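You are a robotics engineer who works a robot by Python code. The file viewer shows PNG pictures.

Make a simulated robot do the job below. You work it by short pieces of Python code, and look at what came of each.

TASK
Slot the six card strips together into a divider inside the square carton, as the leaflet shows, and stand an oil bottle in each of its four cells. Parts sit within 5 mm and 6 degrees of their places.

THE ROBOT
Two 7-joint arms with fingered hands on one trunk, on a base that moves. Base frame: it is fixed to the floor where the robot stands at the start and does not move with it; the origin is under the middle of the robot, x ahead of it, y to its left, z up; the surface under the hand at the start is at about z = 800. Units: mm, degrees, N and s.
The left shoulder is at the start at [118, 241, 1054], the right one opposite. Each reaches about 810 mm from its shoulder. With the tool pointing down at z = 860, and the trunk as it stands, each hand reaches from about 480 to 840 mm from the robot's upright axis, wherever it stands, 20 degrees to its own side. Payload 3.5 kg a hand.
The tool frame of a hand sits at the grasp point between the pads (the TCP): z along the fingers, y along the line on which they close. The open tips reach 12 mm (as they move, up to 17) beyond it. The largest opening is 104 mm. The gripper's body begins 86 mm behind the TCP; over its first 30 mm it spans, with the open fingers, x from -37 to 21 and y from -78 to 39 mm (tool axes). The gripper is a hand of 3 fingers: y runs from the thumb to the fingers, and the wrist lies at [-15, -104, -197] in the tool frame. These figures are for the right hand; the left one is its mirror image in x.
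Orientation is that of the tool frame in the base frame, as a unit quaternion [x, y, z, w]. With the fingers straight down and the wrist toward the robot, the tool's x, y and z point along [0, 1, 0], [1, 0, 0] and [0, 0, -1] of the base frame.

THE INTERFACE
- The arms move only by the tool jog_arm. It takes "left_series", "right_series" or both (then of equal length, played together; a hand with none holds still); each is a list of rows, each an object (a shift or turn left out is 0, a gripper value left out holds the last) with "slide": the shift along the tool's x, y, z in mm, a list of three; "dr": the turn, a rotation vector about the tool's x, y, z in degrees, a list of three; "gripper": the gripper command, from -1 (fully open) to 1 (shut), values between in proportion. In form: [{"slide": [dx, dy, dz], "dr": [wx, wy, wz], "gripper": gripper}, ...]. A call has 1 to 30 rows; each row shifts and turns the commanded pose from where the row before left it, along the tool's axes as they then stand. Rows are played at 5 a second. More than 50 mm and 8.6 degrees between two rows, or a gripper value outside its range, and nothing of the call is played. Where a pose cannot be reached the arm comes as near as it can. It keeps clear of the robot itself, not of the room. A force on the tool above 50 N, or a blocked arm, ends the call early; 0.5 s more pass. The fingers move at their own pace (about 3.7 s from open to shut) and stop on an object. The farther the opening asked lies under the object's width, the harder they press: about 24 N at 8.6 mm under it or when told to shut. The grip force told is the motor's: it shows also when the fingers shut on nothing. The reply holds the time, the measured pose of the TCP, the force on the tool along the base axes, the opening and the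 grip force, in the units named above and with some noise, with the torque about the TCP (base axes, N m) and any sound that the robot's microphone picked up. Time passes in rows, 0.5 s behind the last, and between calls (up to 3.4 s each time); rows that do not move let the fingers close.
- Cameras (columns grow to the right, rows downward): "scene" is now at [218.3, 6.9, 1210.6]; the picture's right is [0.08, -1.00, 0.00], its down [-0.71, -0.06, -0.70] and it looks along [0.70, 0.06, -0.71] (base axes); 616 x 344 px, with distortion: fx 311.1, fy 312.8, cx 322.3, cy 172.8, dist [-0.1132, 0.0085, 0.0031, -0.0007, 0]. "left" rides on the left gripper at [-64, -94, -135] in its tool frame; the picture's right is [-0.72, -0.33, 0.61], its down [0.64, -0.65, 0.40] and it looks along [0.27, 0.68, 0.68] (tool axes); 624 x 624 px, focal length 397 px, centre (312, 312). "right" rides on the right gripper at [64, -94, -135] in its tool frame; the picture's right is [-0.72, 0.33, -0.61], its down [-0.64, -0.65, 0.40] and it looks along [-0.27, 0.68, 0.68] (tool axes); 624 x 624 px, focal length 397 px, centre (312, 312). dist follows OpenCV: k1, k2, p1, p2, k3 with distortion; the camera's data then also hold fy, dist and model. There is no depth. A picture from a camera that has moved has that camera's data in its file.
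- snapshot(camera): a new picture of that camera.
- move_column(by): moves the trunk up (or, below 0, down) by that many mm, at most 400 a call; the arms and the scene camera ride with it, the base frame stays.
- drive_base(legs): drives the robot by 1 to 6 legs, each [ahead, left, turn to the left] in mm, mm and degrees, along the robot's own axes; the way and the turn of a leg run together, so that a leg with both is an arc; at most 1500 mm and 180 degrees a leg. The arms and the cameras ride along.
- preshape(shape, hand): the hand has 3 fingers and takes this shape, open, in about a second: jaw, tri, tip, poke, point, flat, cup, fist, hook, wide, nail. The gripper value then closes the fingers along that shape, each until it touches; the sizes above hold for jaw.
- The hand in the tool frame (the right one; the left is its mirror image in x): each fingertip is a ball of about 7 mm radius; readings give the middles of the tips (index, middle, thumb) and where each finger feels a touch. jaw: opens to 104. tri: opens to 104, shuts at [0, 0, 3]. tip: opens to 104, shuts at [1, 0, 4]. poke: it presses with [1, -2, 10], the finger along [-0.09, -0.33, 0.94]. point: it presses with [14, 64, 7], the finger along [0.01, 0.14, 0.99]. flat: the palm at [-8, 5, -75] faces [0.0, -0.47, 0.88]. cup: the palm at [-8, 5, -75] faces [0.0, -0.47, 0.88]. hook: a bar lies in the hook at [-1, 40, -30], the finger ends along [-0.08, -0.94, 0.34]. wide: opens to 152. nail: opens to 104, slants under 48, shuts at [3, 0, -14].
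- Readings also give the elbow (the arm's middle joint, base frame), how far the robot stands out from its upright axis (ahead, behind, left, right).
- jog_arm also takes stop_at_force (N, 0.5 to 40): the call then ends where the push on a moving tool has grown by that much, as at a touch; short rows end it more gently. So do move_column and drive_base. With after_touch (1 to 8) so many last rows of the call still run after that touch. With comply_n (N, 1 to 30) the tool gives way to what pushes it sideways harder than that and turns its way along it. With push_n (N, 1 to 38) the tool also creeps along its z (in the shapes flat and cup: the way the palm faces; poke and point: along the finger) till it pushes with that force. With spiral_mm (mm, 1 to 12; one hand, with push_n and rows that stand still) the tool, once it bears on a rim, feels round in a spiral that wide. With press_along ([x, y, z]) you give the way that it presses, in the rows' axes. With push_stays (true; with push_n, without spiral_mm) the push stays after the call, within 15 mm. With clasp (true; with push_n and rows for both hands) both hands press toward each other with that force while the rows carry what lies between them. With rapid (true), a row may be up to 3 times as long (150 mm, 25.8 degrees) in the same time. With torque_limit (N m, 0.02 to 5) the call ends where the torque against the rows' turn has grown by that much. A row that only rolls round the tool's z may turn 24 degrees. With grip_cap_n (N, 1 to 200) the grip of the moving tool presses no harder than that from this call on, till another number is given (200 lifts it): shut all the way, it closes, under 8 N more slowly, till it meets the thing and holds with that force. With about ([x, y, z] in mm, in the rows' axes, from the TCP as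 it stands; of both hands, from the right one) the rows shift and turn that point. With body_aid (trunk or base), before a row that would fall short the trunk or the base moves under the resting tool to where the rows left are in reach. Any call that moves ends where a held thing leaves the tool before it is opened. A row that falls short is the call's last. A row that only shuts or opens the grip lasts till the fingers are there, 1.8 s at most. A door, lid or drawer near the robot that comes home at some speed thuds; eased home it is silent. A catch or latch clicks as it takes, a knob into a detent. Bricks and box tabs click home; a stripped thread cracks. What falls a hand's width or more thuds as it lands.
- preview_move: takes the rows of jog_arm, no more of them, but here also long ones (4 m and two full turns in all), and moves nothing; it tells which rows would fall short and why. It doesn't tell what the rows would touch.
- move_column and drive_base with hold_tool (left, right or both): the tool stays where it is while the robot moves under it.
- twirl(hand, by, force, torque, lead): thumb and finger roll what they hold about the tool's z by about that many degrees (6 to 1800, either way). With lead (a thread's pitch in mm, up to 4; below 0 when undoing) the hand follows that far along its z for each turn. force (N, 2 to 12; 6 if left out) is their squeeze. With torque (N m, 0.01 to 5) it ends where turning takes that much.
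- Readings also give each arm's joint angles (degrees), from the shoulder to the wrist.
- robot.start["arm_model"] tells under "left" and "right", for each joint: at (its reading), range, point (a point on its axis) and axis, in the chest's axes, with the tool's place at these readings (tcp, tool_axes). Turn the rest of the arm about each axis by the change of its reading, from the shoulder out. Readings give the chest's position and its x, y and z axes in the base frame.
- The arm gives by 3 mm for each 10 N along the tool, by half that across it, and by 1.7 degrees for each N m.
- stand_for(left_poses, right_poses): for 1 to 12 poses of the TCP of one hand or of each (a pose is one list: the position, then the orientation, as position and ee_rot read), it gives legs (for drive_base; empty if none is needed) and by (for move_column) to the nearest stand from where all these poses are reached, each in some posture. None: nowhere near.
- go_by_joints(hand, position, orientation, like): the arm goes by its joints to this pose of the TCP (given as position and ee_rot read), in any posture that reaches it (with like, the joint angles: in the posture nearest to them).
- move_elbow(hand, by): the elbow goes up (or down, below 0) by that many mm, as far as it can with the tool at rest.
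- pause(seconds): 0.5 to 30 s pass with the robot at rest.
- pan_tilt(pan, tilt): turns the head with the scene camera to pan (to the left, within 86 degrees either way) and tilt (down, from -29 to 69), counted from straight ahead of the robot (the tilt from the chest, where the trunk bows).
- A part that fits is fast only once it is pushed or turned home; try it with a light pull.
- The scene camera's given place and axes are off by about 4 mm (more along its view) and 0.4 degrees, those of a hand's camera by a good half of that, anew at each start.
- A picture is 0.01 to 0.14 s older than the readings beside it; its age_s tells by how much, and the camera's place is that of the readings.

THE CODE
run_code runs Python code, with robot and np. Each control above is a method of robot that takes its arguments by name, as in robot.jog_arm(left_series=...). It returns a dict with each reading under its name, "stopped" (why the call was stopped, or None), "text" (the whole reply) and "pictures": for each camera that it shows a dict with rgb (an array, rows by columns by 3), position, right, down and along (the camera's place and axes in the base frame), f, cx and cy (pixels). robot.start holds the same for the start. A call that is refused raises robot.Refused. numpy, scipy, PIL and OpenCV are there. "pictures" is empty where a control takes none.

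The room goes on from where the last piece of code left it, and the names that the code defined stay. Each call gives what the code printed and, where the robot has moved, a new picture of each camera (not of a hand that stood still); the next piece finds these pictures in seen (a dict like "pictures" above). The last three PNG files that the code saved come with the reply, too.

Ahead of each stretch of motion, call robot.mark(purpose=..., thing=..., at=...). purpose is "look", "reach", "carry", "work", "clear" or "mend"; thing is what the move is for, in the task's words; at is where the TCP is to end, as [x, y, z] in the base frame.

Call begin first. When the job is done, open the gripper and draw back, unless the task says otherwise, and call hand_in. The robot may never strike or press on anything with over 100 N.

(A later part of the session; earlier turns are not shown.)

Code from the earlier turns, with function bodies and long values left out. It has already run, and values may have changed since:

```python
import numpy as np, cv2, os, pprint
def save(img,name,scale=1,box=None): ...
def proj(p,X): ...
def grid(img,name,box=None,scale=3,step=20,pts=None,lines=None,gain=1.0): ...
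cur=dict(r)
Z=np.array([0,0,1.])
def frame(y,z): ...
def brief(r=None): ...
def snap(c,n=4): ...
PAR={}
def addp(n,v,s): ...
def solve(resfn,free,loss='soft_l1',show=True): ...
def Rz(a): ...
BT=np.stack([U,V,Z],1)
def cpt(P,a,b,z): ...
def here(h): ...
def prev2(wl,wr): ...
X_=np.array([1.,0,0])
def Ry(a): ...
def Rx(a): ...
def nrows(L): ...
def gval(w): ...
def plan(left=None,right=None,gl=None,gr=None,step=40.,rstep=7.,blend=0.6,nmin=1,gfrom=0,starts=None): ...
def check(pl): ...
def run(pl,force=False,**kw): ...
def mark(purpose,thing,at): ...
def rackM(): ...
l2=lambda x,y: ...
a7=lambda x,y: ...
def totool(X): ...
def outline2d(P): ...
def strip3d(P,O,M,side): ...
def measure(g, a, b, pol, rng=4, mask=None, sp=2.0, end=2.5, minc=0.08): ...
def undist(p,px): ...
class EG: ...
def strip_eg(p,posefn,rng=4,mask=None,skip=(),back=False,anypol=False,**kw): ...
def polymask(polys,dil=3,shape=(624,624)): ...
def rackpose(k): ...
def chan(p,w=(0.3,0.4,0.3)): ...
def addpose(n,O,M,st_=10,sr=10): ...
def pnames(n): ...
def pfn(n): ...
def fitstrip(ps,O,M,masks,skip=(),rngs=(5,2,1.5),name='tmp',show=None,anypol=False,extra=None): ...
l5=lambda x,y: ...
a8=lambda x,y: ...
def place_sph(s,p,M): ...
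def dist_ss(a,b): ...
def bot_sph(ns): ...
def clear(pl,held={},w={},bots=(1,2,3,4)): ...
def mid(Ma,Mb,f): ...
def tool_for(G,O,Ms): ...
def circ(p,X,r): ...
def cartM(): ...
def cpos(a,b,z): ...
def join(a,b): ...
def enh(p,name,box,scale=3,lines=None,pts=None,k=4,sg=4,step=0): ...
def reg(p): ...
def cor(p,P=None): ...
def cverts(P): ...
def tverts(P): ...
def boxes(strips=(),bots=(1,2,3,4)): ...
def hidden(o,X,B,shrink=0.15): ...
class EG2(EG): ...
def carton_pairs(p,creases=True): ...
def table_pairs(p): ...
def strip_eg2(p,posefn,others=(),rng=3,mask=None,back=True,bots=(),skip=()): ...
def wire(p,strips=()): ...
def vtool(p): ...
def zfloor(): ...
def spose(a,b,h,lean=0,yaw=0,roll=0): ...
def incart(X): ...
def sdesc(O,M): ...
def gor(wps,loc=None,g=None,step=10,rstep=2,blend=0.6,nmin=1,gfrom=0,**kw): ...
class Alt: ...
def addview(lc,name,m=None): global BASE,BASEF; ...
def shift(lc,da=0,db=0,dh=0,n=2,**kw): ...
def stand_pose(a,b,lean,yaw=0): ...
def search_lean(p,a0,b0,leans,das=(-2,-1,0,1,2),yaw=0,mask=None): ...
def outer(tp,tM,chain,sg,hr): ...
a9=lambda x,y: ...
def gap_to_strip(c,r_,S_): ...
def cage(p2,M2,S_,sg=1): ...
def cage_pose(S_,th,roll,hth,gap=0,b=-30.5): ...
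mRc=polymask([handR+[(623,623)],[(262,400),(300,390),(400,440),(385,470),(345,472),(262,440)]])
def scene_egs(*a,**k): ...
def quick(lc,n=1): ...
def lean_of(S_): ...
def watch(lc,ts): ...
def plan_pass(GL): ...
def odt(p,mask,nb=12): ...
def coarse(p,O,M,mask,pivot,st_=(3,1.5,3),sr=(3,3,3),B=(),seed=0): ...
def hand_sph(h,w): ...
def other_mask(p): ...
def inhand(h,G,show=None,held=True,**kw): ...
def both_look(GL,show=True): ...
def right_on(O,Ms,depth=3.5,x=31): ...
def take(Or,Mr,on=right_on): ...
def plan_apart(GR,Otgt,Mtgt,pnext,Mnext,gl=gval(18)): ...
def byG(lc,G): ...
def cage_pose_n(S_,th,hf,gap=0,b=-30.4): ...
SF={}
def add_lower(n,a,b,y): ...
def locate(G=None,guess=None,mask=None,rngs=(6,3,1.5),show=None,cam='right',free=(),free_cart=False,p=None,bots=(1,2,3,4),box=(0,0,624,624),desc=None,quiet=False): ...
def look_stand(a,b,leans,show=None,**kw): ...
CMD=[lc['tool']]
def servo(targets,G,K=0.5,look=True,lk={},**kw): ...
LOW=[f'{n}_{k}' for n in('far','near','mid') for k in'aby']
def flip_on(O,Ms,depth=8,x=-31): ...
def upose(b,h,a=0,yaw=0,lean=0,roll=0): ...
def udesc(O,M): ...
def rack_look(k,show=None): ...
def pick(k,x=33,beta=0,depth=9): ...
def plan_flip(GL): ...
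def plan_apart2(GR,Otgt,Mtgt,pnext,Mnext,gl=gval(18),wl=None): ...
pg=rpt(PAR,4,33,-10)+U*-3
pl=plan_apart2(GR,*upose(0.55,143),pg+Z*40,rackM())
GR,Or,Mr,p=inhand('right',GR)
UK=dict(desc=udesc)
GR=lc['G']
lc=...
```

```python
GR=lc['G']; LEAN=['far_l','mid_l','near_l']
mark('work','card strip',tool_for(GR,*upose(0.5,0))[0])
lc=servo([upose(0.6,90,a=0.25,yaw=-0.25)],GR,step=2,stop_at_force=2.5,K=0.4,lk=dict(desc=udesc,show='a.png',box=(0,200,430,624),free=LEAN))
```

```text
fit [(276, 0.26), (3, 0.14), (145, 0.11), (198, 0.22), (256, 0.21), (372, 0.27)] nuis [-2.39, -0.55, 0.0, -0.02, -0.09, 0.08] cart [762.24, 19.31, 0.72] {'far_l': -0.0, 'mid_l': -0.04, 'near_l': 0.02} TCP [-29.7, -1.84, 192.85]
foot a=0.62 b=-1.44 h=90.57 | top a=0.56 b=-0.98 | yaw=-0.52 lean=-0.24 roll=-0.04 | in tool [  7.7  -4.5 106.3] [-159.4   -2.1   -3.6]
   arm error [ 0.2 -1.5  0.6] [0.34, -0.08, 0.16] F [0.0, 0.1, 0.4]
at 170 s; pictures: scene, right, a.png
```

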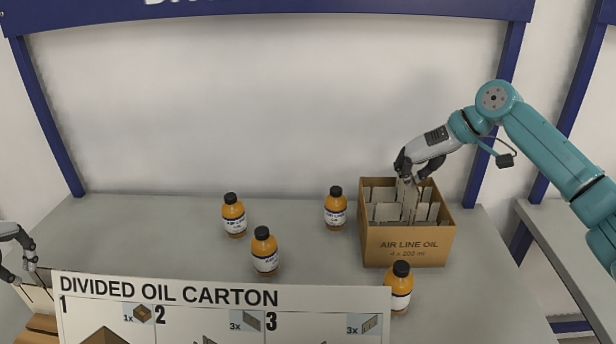

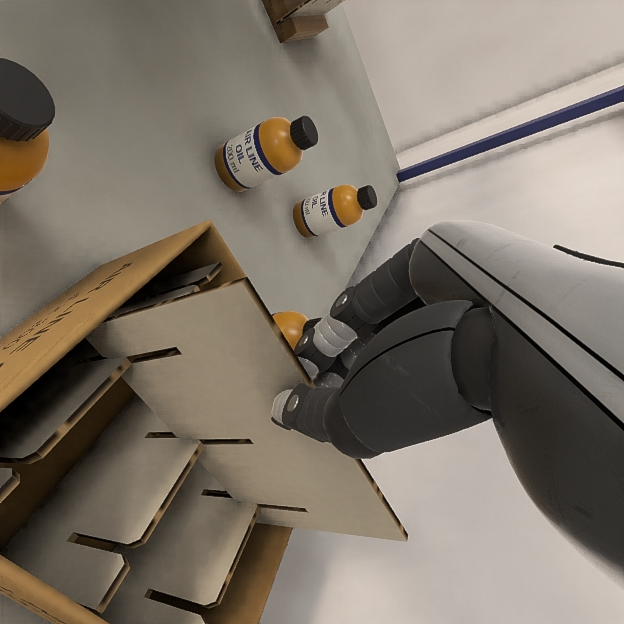

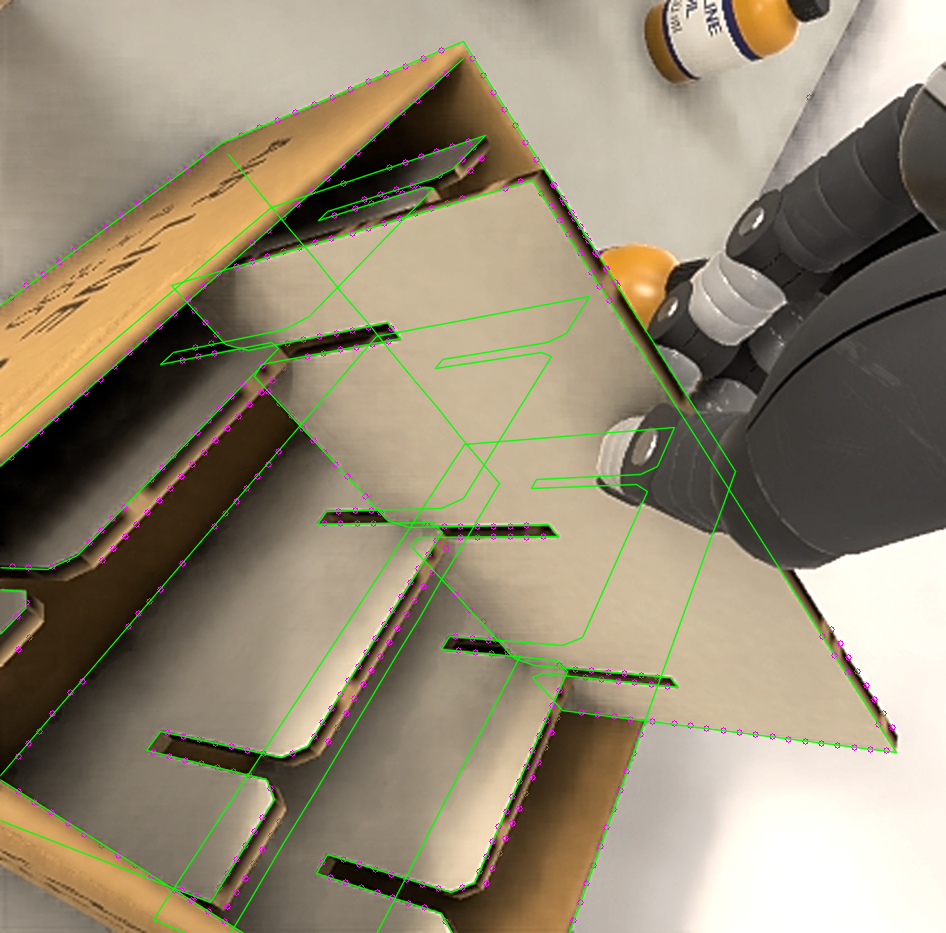

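```python
for n in LEAN: PAR[n]=0
v=lc['tool']; CMD[0]=(CMD[0][0]+0.7*(v[0]-CMD[0][0]),mid(CMD[0][1],v[1],0.7))
lc=servo([upose(0.6,58,a=0.3,yaw=-0.25)],GR,step=3,stop_at_force=2.5,K=0.6,lk=UK)
f=incart(lc['S'][0])
if abs(f[1]-0.6)<1.5 and not cur['stopped']:
    lc=servo([upose(0.6,28,a=0.3,yaw=-0.25)],GR,step=2.5,stop_at_force=3,K=0.6,lk=dict(desc=udesc,show='a.png',box=(0,150,430,624),free=LOW))
```

```text
fit [(308, 0.28), (0, 0), (121, 0.17), (262, 0.22), (236, 0.16), (227, 0.28)] nuis [-0.8, -0.35, -1.32, 0.03, -0.05, 0.05] cart [762.24, 19.31, 0.72] {} TCP [-29.24, -0.63, 159.7]
foot a=0.45 b=1.07 h=57.26 | top a=1.06 b=0.46 | yaw=-0.13 lean=0.32 roll=0.31 | in tool [  7.4  -4.5 106.3] [-159.5   -2.1   -3.8]
   arm error [ 0.6 -0.3 -0.6] [-0.35, 0.4, -0.14] F [-0.5, -1.0, 0.0]
fit [(274, 0.34), (0, 0), (94, 0.28), (314, 0.3), (133, 0.3), (74, 0.28)] nuis [-2.75, 0.05, -0.17, 0.24, -0.1, 0.02] cart [762.24, 19.31, 0.72] {'far_a': 62.76, 'far_b': 1.63, 'far_y': -0.31, 'near_a': -66.74, 'near_b': 1.76, 'near_y': 0.18, 'mid_a': -1.19, 'mid_b': 1.77, 'mid_y': 0.24} TCP [-30.39, 1.01, 129.6]
foot a=-0.60 b=1.68 h=28.47 | top a=-0.17 b=1.92 | yaw=0.18 lean=-0.12 roll=0.22 | in tool [  7.5  -5.6 105. ] [-159.2   -2.5   -3.7]
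   arm error [-0.5  1.4 -0.7] [-0.47, 0.07, -0.37] F [-0.3, 0.1, 0.0]
at 177 s; pictures: scene, right, a.png
```

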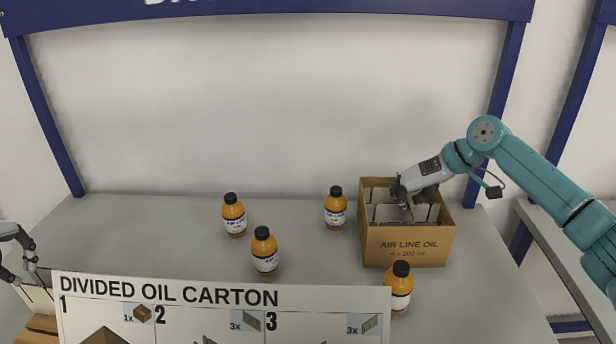

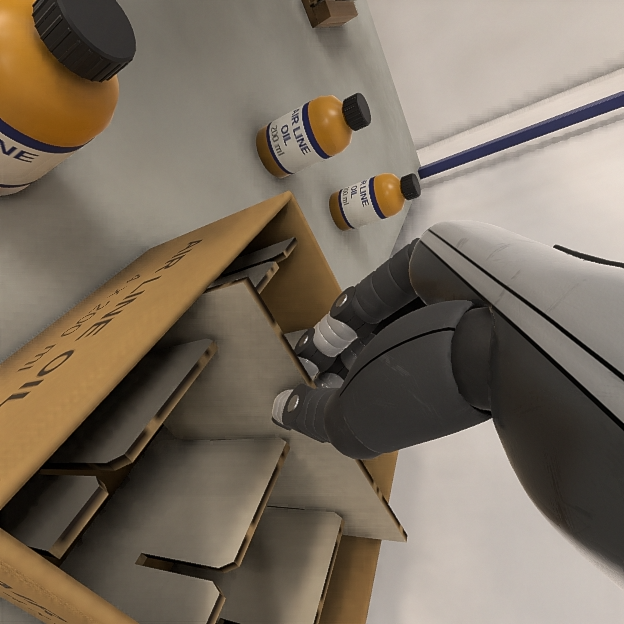

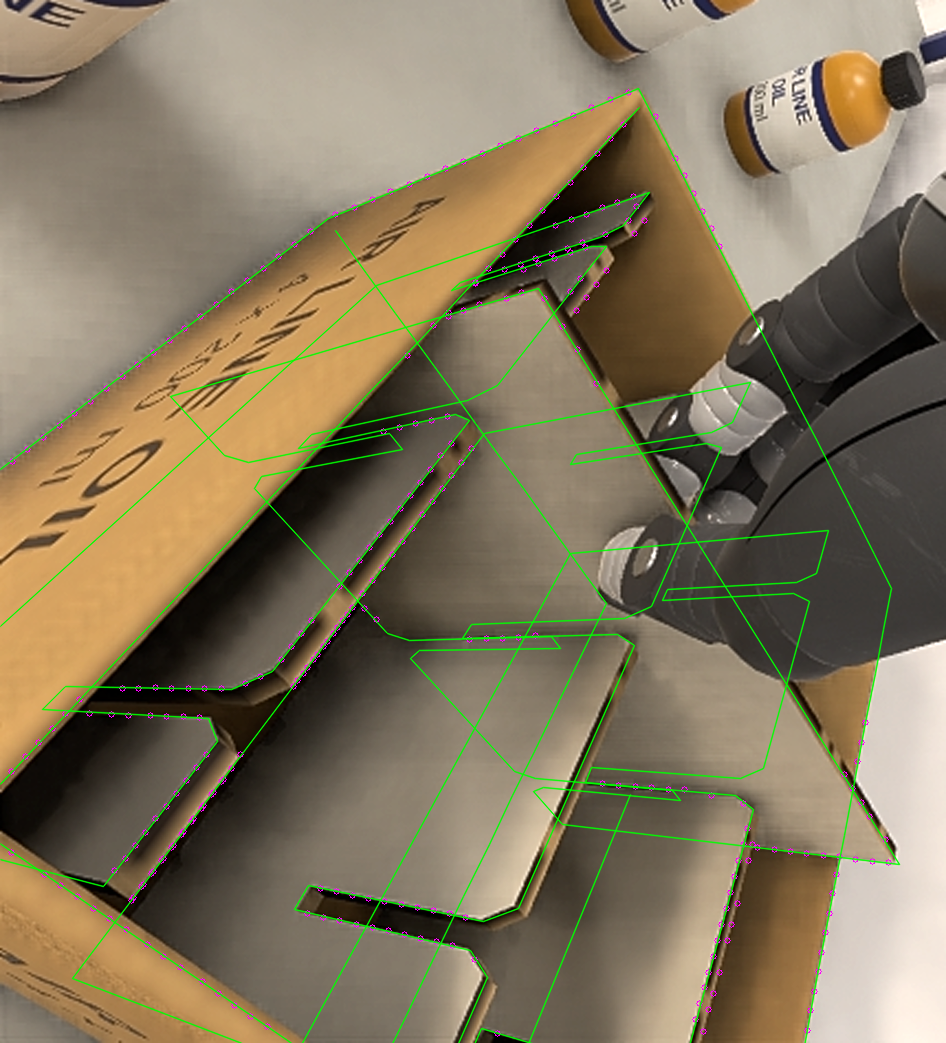

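```python
PAR.update(far_a=65.15,far_b=0.38,far_y=-0.17,mid_a=0.6,mid_b=0.48,mid_y=0,near_a=-64.75,near_b=1.0,near_y=0.3)
import inspect
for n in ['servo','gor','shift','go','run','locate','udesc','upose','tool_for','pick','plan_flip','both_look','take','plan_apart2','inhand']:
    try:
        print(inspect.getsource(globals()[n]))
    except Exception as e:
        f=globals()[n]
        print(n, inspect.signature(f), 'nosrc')
print(PAR)
```

```text
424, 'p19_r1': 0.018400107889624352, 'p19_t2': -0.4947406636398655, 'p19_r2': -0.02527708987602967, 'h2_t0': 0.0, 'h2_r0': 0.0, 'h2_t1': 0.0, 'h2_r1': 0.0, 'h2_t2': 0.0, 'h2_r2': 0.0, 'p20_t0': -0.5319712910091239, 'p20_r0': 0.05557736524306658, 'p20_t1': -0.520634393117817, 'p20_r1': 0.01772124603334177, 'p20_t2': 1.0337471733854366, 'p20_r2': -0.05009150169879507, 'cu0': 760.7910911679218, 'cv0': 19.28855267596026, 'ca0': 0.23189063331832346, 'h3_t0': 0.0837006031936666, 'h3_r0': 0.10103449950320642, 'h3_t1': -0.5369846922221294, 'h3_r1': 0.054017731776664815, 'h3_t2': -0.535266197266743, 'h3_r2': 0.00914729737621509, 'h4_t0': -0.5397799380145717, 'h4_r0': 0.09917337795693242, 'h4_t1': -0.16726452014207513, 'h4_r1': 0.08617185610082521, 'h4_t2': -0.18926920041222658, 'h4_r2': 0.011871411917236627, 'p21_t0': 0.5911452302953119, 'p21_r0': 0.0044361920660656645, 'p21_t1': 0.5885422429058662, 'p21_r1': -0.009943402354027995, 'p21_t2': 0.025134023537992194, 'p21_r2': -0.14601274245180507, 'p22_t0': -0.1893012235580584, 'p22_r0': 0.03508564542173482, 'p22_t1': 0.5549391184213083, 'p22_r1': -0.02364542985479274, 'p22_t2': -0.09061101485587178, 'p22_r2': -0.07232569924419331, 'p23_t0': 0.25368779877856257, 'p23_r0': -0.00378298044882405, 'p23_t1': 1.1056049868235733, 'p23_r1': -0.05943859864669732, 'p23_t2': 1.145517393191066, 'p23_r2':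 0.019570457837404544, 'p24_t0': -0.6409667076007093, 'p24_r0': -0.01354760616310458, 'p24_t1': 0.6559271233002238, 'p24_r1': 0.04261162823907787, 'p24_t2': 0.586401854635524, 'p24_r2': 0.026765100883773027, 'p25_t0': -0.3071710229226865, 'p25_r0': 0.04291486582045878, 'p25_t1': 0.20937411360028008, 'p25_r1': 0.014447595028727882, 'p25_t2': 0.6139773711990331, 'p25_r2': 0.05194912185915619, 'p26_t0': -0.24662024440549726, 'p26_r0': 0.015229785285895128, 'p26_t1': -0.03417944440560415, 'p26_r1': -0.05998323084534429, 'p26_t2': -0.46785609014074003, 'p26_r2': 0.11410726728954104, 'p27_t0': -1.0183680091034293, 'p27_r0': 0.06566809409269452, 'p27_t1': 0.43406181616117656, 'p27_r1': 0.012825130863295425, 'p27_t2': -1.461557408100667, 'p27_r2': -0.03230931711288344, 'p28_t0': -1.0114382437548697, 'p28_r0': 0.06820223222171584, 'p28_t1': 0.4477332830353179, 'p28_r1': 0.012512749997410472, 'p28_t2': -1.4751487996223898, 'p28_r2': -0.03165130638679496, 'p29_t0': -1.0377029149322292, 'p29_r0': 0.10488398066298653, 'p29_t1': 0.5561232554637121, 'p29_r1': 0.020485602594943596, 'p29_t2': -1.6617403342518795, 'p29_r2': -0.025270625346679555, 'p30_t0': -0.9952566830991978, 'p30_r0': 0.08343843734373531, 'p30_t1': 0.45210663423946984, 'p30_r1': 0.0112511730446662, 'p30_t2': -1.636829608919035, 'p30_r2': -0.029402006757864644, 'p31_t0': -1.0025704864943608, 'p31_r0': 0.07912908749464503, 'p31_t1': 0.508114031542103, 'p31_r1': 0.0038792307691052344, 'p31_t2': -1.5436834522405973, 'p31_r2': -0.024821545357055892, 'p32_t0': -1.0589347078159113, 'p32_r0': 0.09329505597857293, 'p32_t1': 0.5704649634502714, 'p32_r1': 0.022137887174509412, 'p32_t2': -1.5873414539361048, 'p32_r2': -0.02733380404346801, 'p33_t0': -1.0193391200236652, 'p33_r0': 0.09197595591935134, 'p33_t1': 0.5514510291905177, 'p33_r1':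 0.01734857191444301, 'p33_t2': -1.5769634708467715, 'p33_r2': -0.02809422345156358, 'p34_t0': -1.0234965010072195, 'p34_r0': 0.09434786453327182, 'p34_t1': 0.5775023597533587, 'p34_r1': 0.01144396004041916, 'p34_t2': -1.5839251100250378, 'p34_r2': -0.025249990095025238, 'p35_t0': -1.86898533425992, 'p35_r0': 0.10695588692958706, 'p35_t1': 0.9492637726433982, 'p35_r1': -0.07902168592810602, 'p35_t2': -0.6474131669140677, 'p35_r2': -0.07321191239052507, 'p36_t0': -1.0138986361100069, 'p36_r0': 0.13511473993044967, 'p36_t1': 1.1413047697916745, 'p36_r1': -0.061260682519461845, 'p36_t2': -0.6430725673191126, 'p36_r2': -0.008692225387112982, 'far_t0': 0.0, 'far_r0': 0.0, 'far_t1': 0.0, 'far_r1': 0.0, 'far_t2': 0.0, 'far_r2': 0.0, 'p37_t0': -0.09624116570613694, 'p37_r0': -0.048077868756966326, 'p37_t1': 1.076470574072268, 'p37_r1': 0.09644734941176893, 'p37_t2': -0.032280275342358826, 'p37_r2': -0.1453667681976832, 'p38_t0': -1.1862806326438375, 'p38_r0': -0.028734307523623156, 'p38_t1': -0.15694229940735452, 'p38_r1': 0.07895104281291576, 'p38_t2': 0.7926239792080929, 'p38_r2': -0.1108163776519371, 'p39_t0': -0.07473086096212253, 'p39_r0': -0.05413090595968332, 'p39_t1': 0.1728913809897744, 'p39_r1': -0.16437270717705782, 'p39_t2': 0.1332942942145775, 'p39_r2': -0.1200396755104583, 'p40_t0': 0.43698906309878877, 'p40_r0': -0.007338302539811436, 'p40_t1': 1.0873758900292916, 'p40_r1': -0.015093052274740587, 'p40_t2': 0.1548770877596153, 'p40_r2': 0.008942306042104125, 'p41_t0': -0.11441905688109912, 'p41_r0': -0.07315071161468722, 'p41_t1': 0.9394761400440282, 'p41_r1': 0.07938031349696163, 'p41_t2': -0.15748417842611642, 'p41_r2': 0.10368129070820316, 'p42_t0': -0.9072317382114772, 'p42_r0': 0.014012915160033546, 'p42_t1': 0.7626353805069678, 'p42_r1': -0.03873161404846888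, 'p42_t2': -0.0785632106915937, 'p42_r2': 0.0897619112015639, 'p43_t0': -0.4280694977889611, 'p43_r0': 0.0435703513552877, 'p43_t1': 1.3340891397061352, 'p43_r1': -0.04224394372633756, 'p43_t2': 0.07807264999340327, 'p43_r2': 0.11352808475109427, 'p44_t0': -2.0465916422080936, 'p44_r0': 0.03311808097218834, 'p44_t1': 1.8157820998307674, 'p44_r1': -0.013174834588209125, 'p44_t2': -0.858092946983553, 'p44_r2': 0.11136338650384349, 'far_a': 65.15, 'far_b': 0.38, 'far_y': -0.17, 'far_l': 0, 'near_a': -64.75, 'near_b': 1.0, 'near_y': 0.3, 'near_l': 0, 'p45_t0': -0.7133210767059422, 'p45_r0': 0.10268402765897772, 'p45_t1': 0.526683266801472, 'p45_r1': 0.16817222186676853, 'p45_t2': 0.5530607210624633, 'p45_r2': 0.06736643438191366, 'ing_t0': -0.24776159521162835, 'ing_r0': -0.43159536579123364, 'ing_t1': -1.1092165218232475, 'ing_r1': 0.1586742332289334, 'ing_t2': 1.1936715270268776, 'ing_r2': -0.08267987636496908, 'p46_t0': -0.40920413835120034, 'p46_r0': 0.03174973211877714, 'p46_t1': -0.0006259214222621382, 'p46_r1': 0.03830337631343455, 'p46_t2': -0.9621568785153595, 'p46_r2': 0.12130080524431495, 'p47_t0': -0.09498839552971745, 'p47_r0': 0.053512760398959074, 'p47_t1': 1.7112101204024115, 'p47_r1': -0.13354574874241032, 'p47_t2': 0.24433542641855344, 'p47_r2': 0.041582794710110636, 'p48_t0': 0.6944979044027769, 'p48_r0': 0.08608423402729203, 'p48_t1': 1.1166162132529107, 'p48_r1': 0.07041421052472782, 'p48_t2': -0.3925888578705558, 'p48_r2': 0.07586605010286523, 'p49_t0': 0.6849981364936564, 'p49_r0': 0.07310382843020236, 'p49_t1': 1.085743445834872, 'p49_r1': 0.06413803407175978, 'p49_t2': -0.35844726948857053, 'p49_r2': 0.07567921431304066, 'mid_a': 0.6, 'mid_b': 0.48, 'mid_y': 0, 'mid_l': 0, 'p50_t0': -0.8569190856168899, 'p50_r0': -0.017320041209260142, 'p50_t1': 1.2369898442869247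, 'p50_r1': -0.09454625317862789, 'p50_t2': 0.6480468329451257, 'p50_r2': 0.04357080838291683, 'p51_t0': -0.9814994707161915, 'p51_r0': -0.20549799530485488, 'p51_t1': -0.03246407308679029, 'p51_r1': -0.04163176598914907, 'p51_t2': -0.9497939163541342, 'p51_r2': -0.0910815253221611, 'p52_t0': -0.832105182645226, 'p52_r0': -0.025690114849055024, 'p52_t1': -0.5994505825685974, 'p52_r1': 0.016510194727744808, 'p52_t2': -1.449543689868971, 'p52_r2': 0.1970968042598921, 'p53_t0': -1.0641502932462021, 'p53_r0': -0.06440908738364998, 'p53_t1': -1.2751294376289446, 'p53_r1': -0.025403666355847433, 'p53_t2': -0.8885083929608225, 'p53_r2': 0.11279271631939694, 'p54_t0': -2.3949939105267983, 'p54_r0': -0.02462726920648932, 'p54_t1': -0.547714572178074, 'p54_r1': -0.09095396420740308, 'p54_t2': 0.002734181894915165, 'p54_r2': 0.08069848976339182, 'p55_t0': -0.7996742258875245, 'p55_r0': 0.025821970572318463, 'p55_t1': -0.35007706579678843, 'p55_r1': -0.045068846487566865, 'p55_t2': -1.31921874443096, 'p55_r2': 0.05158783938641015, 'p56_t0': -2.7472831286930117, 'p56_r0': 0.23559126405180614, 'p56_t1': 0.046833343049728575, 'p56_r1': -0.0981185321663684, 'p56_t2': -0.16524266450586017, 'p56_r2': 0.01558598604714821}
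at 177 s; pictures: none, as the robot has not moved
```

```python
import inspect
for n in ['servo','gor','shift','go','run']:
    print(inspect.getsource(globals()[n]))
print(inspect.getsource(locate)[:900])
lc=locate(GR,desc=udesc,show='a.png')
A=snap('scene'); save(A['rgb'],'b.png',2)
brief()
```

```text
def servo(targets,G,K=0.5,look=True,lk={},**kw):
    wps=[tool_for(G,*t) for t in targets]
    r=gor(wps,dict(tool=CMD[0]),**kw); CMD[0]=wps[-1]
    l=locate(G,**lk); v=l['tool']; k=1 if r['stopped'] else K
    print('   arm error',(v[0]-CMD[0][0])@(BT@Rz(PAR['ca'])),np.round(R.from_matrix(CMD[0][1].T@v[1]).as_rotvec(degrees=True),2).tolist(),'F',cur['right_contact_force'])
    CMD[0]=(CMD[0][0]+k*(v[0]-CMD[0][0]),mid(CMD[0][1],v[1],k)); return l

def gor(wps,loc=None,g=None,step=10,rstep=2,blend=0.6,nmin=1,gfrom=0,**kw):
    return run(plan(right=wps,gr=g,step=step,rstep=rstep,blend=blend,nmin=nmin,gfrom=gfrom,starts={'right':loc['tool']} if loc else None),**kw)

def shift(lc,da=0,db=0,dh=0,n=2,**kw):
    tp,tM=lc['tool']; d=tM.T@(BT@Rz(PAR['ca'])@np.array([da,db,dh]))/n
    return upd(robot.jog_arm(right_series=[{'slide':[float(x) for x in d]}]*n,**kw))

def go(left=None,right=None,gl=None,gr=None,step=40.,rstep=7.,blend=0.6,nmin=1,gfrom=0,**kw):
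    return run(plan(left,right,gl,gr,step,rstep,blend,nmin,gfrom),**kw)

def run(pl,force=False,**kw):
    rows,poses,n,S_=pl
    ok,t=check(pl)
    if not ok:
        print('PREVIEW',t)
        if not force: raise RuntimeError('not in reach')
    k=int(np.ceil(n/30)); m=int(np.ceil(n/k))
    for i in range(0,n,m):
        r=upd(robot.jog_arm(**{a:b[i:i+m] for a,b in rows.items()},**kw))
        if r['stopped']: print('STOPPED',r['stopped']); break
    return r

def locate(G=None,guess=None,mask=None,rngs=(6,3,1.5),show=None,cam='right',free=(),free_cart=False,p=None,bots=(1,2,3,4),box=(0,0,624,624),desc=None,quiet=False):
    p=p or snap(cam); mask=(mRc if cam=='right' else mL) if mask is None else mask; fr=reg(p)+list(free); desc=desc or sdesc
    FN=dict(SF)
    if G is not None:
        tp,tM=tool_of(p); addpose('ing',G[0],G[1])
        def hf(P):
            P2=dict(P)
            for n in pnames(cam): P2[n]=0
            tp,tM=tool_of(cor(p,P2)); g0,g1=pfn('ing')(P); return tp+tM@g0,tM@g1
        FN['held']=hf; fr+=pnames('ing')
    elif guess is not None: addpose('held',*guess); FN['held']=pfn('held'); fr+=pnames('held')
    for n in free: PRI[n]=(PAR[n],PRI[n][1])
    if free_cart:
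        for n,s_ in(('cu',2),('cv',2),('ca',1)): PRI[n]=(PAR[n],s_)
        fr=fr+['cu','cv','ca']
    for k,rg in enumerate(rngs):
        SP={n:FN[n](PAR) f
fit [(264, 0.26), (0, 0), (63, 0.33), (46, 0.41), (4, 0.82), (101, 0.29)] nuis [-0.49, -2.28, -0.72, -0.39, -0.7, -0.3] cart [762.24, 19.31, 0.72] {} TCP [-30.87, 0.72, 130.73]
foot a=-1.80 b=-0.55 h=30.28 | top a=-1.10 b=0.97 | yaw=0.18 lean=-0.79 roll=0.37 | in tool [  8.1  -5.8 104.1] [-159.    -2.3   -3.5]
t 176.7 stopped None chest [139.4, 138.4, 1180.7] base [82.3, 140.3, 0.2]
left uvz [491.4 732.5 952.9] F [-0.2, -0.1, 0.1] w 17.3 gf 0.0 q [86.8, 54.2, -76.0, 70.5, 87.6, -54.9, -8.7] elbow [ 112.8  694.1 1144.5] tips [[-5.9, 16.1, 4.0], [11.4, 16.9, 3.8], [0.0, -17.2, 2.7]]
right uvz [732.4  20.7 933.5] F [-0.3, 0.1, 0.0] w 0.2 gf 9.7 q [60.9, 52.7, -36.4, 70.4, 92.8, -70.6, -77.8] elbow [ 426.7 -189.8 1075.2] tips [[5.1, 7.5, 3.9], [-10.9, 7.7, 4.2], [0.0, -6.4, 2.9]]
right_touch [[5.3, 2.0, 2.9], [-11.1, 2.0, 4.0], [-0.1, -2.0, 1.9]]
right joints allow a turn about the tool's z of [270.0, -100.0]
at 177 s; pictures: a.png, b.png
```

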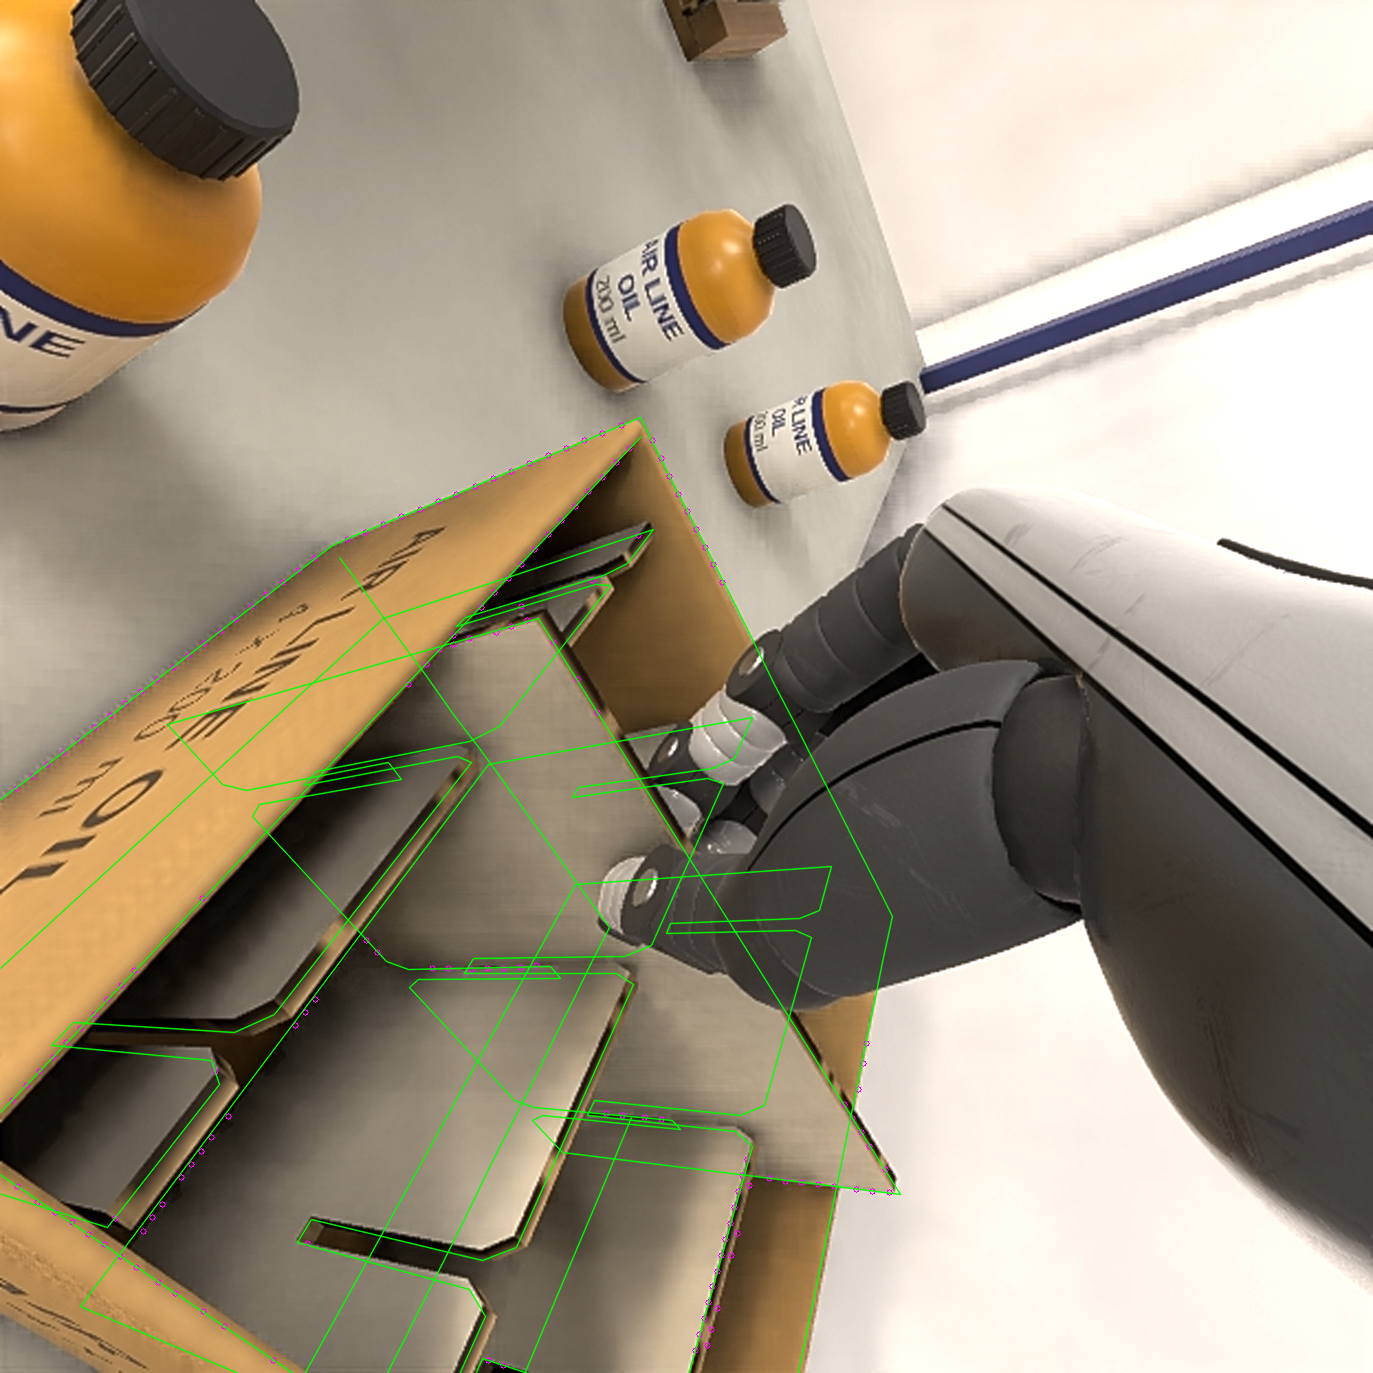

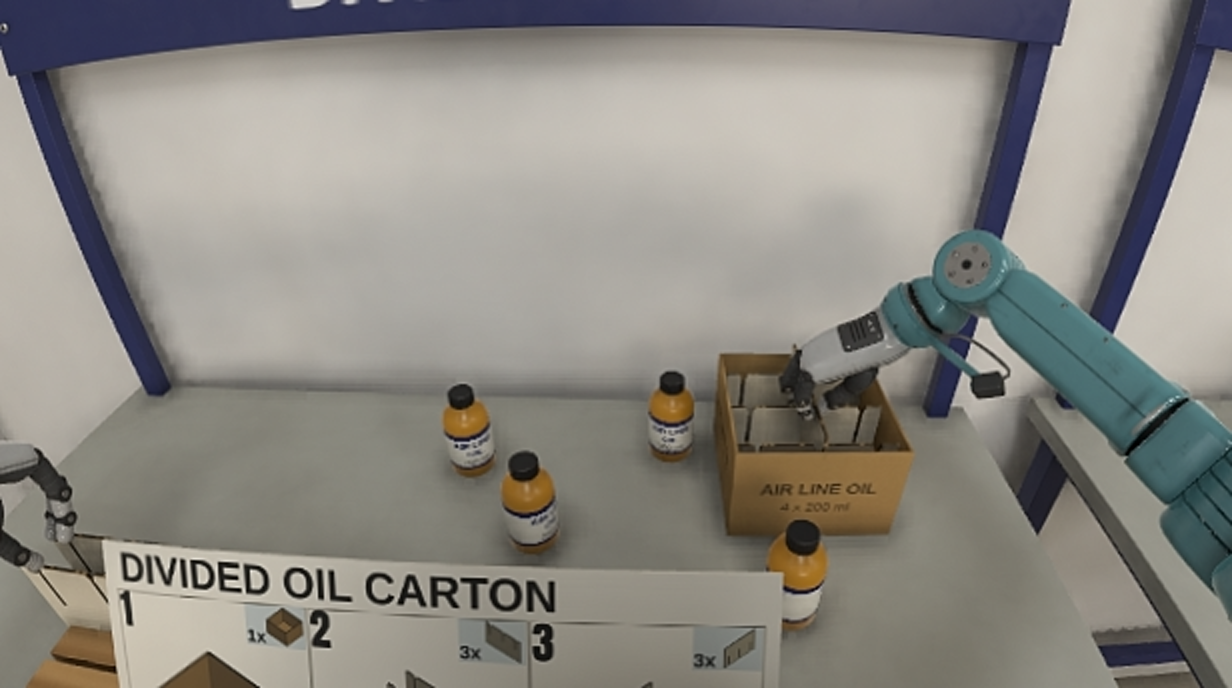

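```python
tp,tM=here('right'); print(incart(tp), incart(CMD[0][0]))
mark('carry','card strip',tp-Z*29)
r=run(plan(right=[(tp-Z*31,tM)],step=5,starts={'right':(tp,tM)}),stop_at_force=3)
brief(); print(incart(here('right')[0]))
P_=snap('right'); save(P_['rgb'],'a.png',2)
```

```text
[-28.5   1.6 132. ] [-30.2   0.5 129.9]
STOPPED stopped in row 10 (right hand): the force on the tool changed by as much as was asked; the commanded pose now lies on the row's line, as far along as the tool got
t 179.5 stopped stopped in row 10 (right hand): the force on the tool changed by as much as was asked; the commanded pose now lies on the row's line, as far along as the tool got chest [139.3, 138.4, 1180.7] base [82.3, 140.3, 0.2]
left uvz [491.2 732.5 952.8] F [0.4, 0.1, -0.1] w 17.3 gf 0.1 q [86.8, 54.2, -76.0, 70.5, 87.6, -54.9, -8.7] elbow [ 112.8  694.1 1144.5] tips [[-5.9, 16.1, 4.0], [11.4, 16.9, 3.8], [0.0, -17.2, 2.7]]
right uvz [732.3  21.7 906.8] F [-0.1, -0.2, 1.4] w 0.3 gf 9.8 q [58.1, 51.5, -36.2, 68.7, 92.6, -68.2, -80.5] elbow [ 425.  -187.6 1065. ] tips [[5.1, 7.5, 3.9], [-10.9, 7.7, 4.2], [0.0, -6.4, 2.9]]
right_touch [[6.7, 1.7, 2.5], [-11.2, 2.0, 4.6], [-0.5, -2.8, 2.3]]
right joints allow a turn about the tool's z of [260.0, -100.0]
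stopped in row 10 (right hand) the force on the tool changed by as much as was asked; the commanded pose now lies on the row's line, as far along as the tool got
[-29.1   1.4 103.1]
at 180 s; pictures: scene, right, a.png
```

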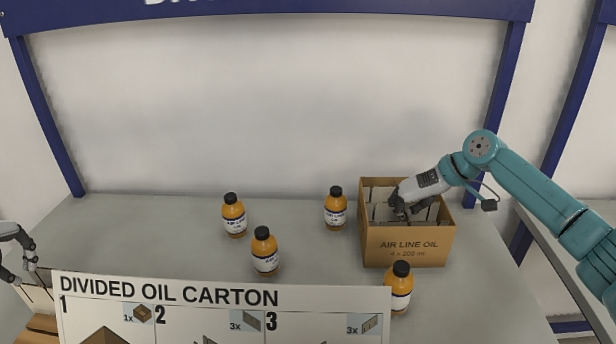

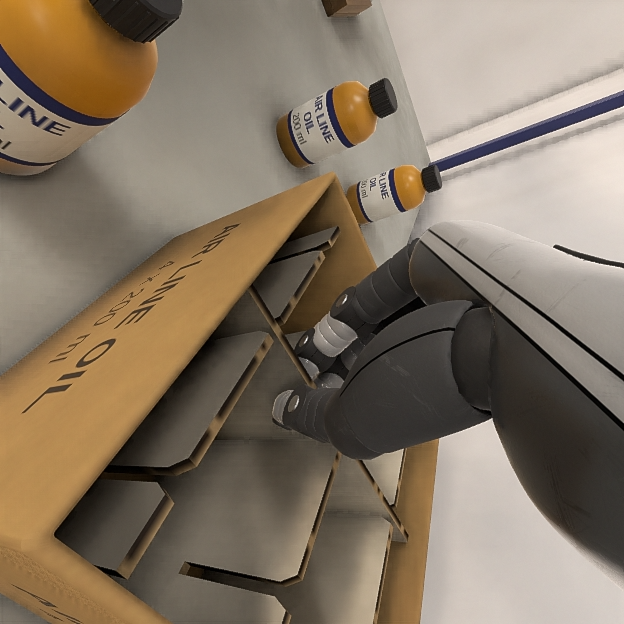

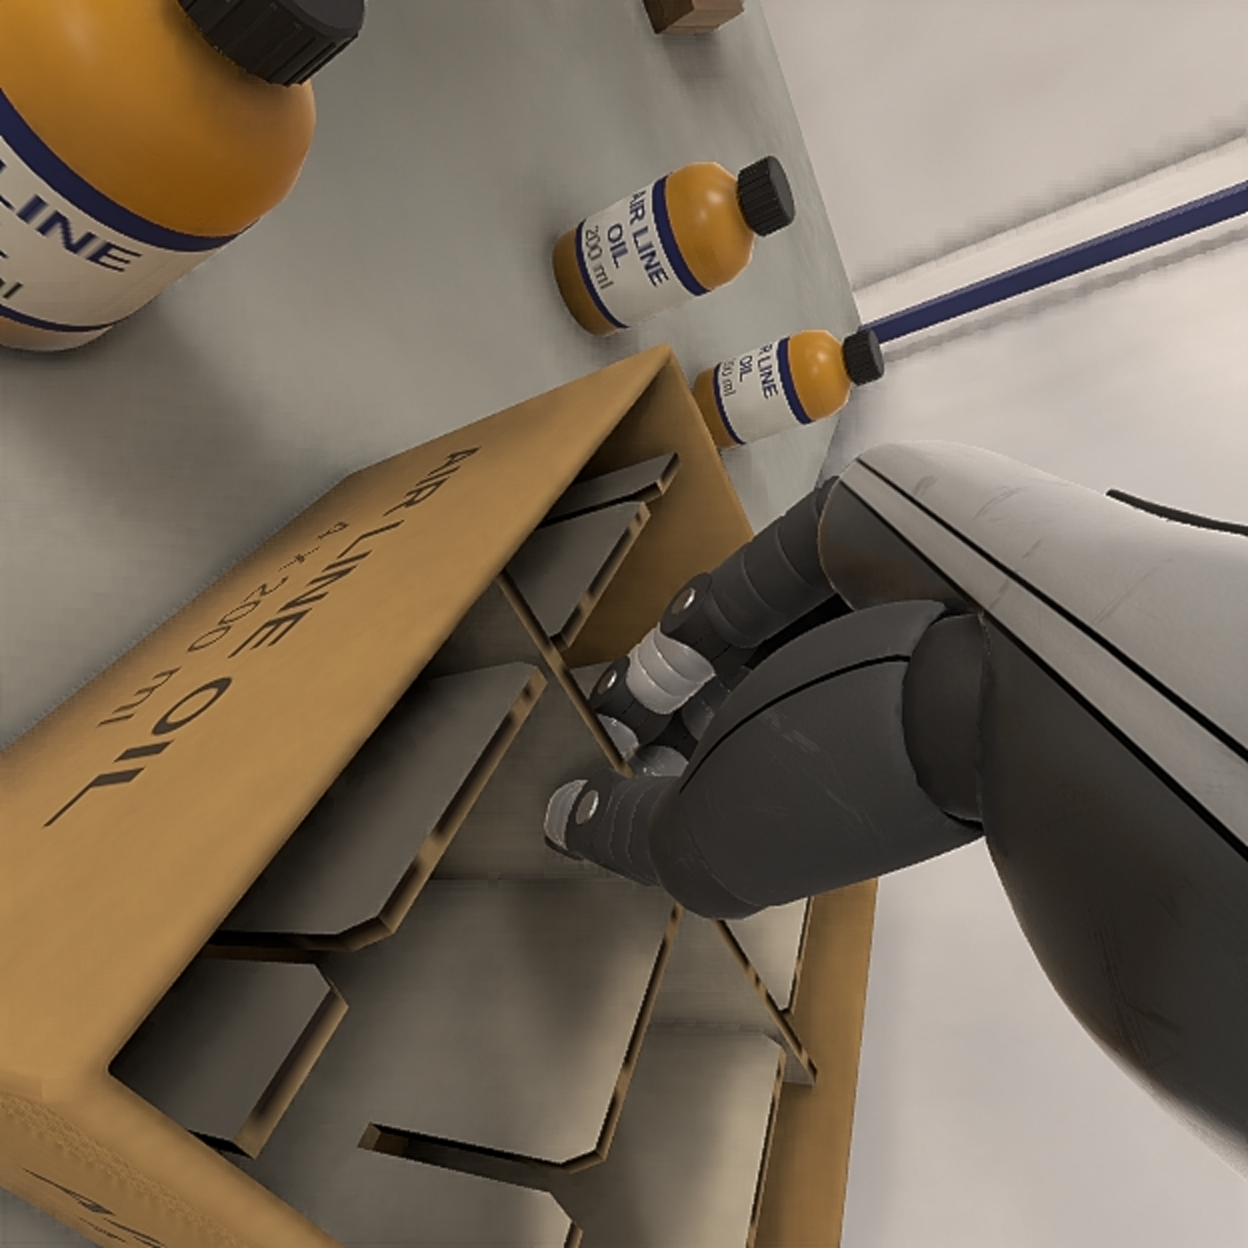

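```python
def add_upper(n,a,b,y=0,h=0):
    for k,v,s_ in(('a',a,1.0),('b',b,1.0),('y',y,0.5),('l',0,0.7),('h',h,2),('r',0,1)): addp(f'{n}_{k}',v,s_)
    def f(P):
        Mc=frame(BT@Rz(P['ca'])@X_,-Z); M=frame(Mc[:,0],Z)@Rz(P[n+'_y'])@Rx(P[n+'_l'])@Ry(P[n+'_r']); return cpt(P,P[n+'_a'],P[n+'_b'],P['zt']+P['cf']+P[n+'_h']),M
    SF[n]=f
def viswire(p,strips,mask=None,bots=(1,2,3,4),both=True):
    q=cor(p); B=boxes(strips,bots); L=[]; H_,W_=p['rgb'].shape[:2]
    def seg(a,b):
        Xs=a+np.linspace(0,1,80)[:,None]*(b-a); ok=((Xs-q['position'])@q['along']>20)&~hidden(q['position'],Xs,B); uv=proj(q,Xs)
        ok&=(uv[:,0]>=0)&(uv[:,1]>=0)&(uv[:,0]<W_-1)&(uv[:,1]<H_-1)
        if mask is not None: ok[ok]&=~mask[uv[ok,1].astype(int),uv[ok,0].astype(int)]
        idx=np.flatnonzero(ok)
        for r_ in np.split(idx,np.flatnonzero(np.diff(idx)>1)+1):
            if len(r_)>1: L.append(uv[r_])
    X=cverts(PAR)
    for i,j,_ in carton_pairs(p): seg(X[i],X[j])
    for O,M in strips:
        for sd in((1,-1) if both else (np.sign((q['position']-O)@M[:,1]),)):
            X=strip3d(PAR,O,M,sd)
            for i in range(len(X)): seg(X[i],X[(i+1)%len(X)])
    return L
add_upper('xm',0.3,0.6,-0.25)
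P_=snap('right',6)
grid(P_['rgb'],'a.png',(0,150,480,624),3,0,lines=viswire(P_,[f(PAR) for f in SF.values()],mRc),gain=1.3)
```

```text
at 180 s; pictures: a.png
```

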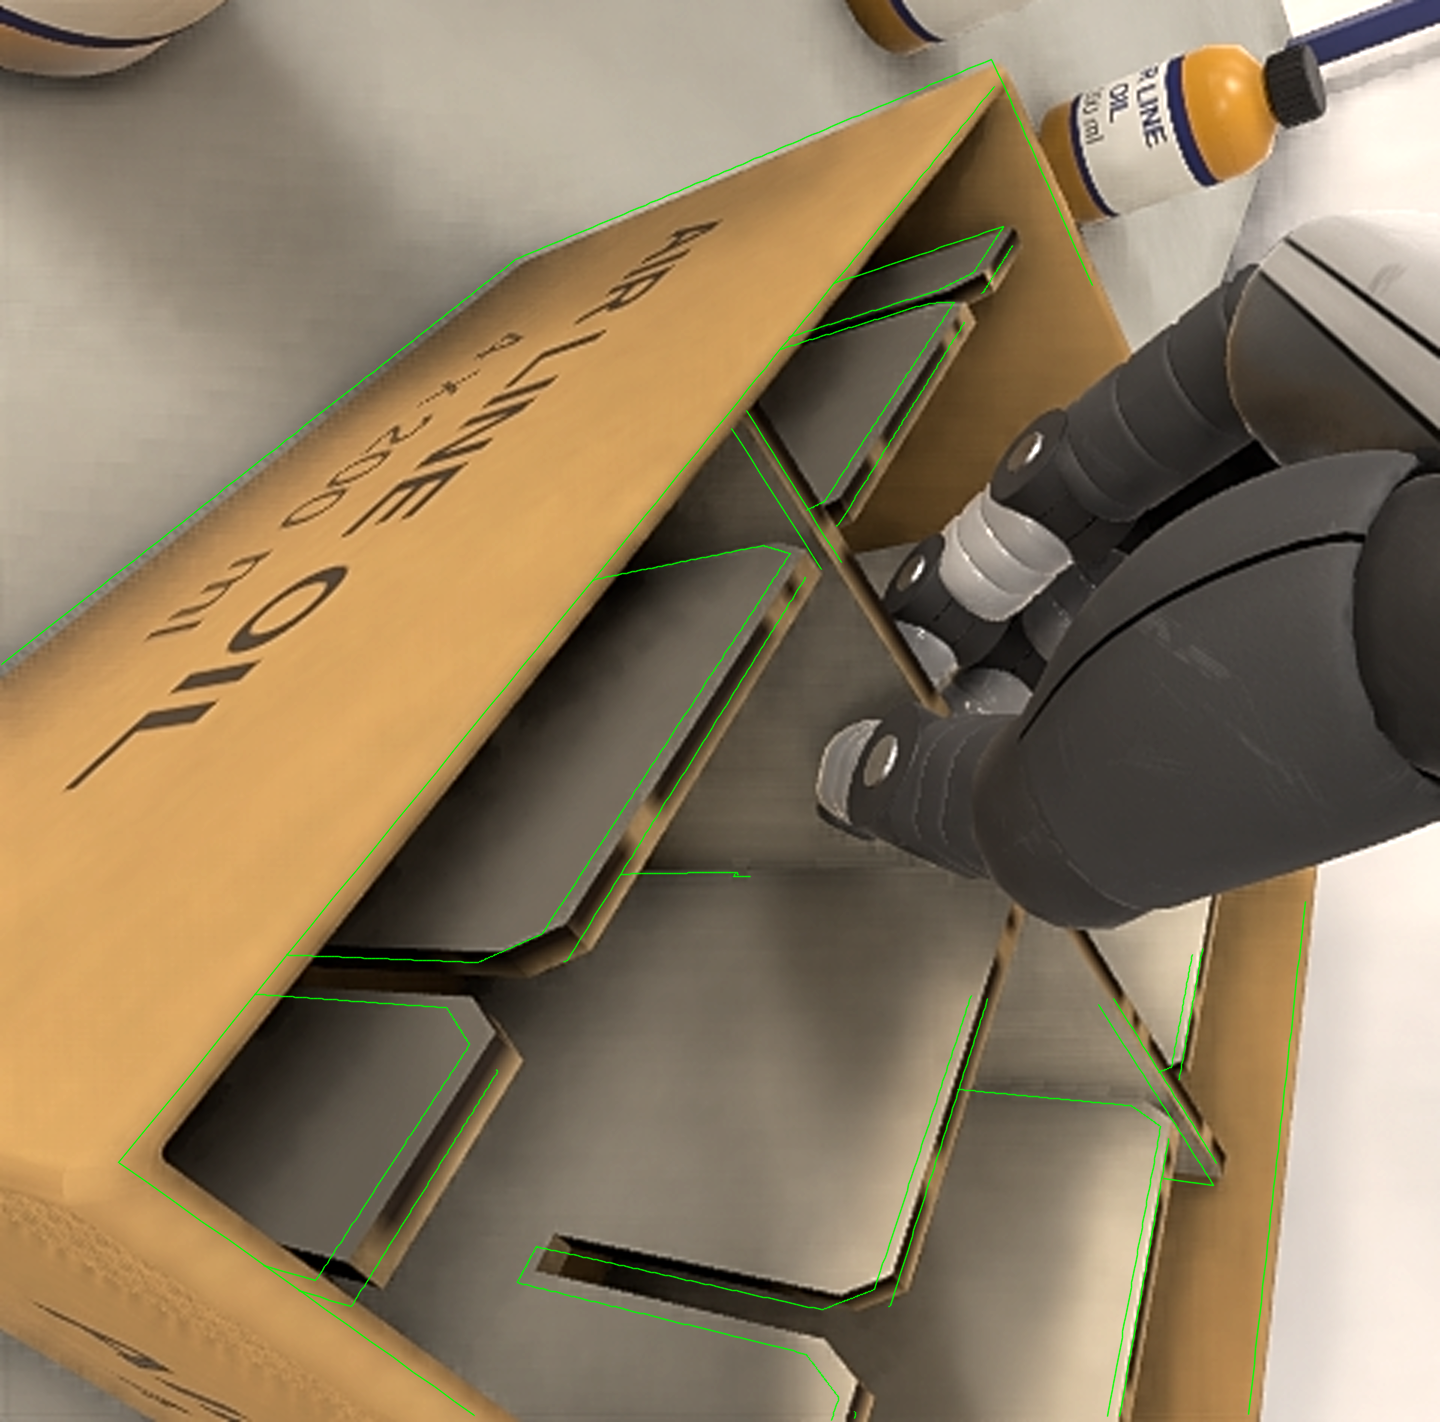

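```python
def prefit(p,mask,extra=(),bots=(1,2,3,4),rngs=(14,8,4)):
    fr=reg(p); SP=[f(PAR) for f in SF.values()]+list(extra)
    for rg in rngs:
        E=scene_egs(p,SP,mask,rg,creases=False,bots=bots); solve(lambda P:np.concatenate([e.res(P) for e in E])/(rg/3),fr,loss='cauchy',show=False)
        solve(lambda P:np.concatenate([e.res(P) for e in E]),fr,loss='cauchy',show=False)
    return np.round([PAR[n] for n in fr],2)
print(prefit(P_,mRc))
SAVE=dict(PAR)
XM=['xm_a','xm_b','xm_y','xm_h','xm_r']
print(LOW)
lc=locate(p=P_,rngs=(3,2,1.5),free=list(LOW)+XM)
grid(P_['rgb'],'a.png',(0,150,480,624),3,0,lines=viswire(P_,[f(PAR) for f in SF.values()],mRc),gain=1.3)
```

```text
[-1.9  0.4 -0.5  0.1  0.   0.1]
['far_a', 'far_b', 'far_y', 'near_a', 'near_b', 'near_y', 'mid_a', 'mid_b', 'mid_y']
fit [(402, 0.21), (0, 0), (76, 0.2), (342, 0.17), (148, 0.13), (52, 0.18)] nuis [-1.73, 0.24, -0.52, 0.06, -0.05, 0.08] cart [762.24, 19.31, 0.72] {'far_a': 64.69, 'far_b': 1.19, 'far_y': -0.2, 'near_a': -64.83, 'near_b': 1.62, 'near_y': 0.46, 'mid_a': 0.14, 'mid_b': 1.46, 'mid_y': 0.09, 'xm_a': 0.14, 'xm_b': 1.04, 'xm_y': 0.03, 'xm_h': 1.22, 'xm_r': 0.0} TCP [-30.08, 0.39, 101.77]
at 180 s; pictures: a.png
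```

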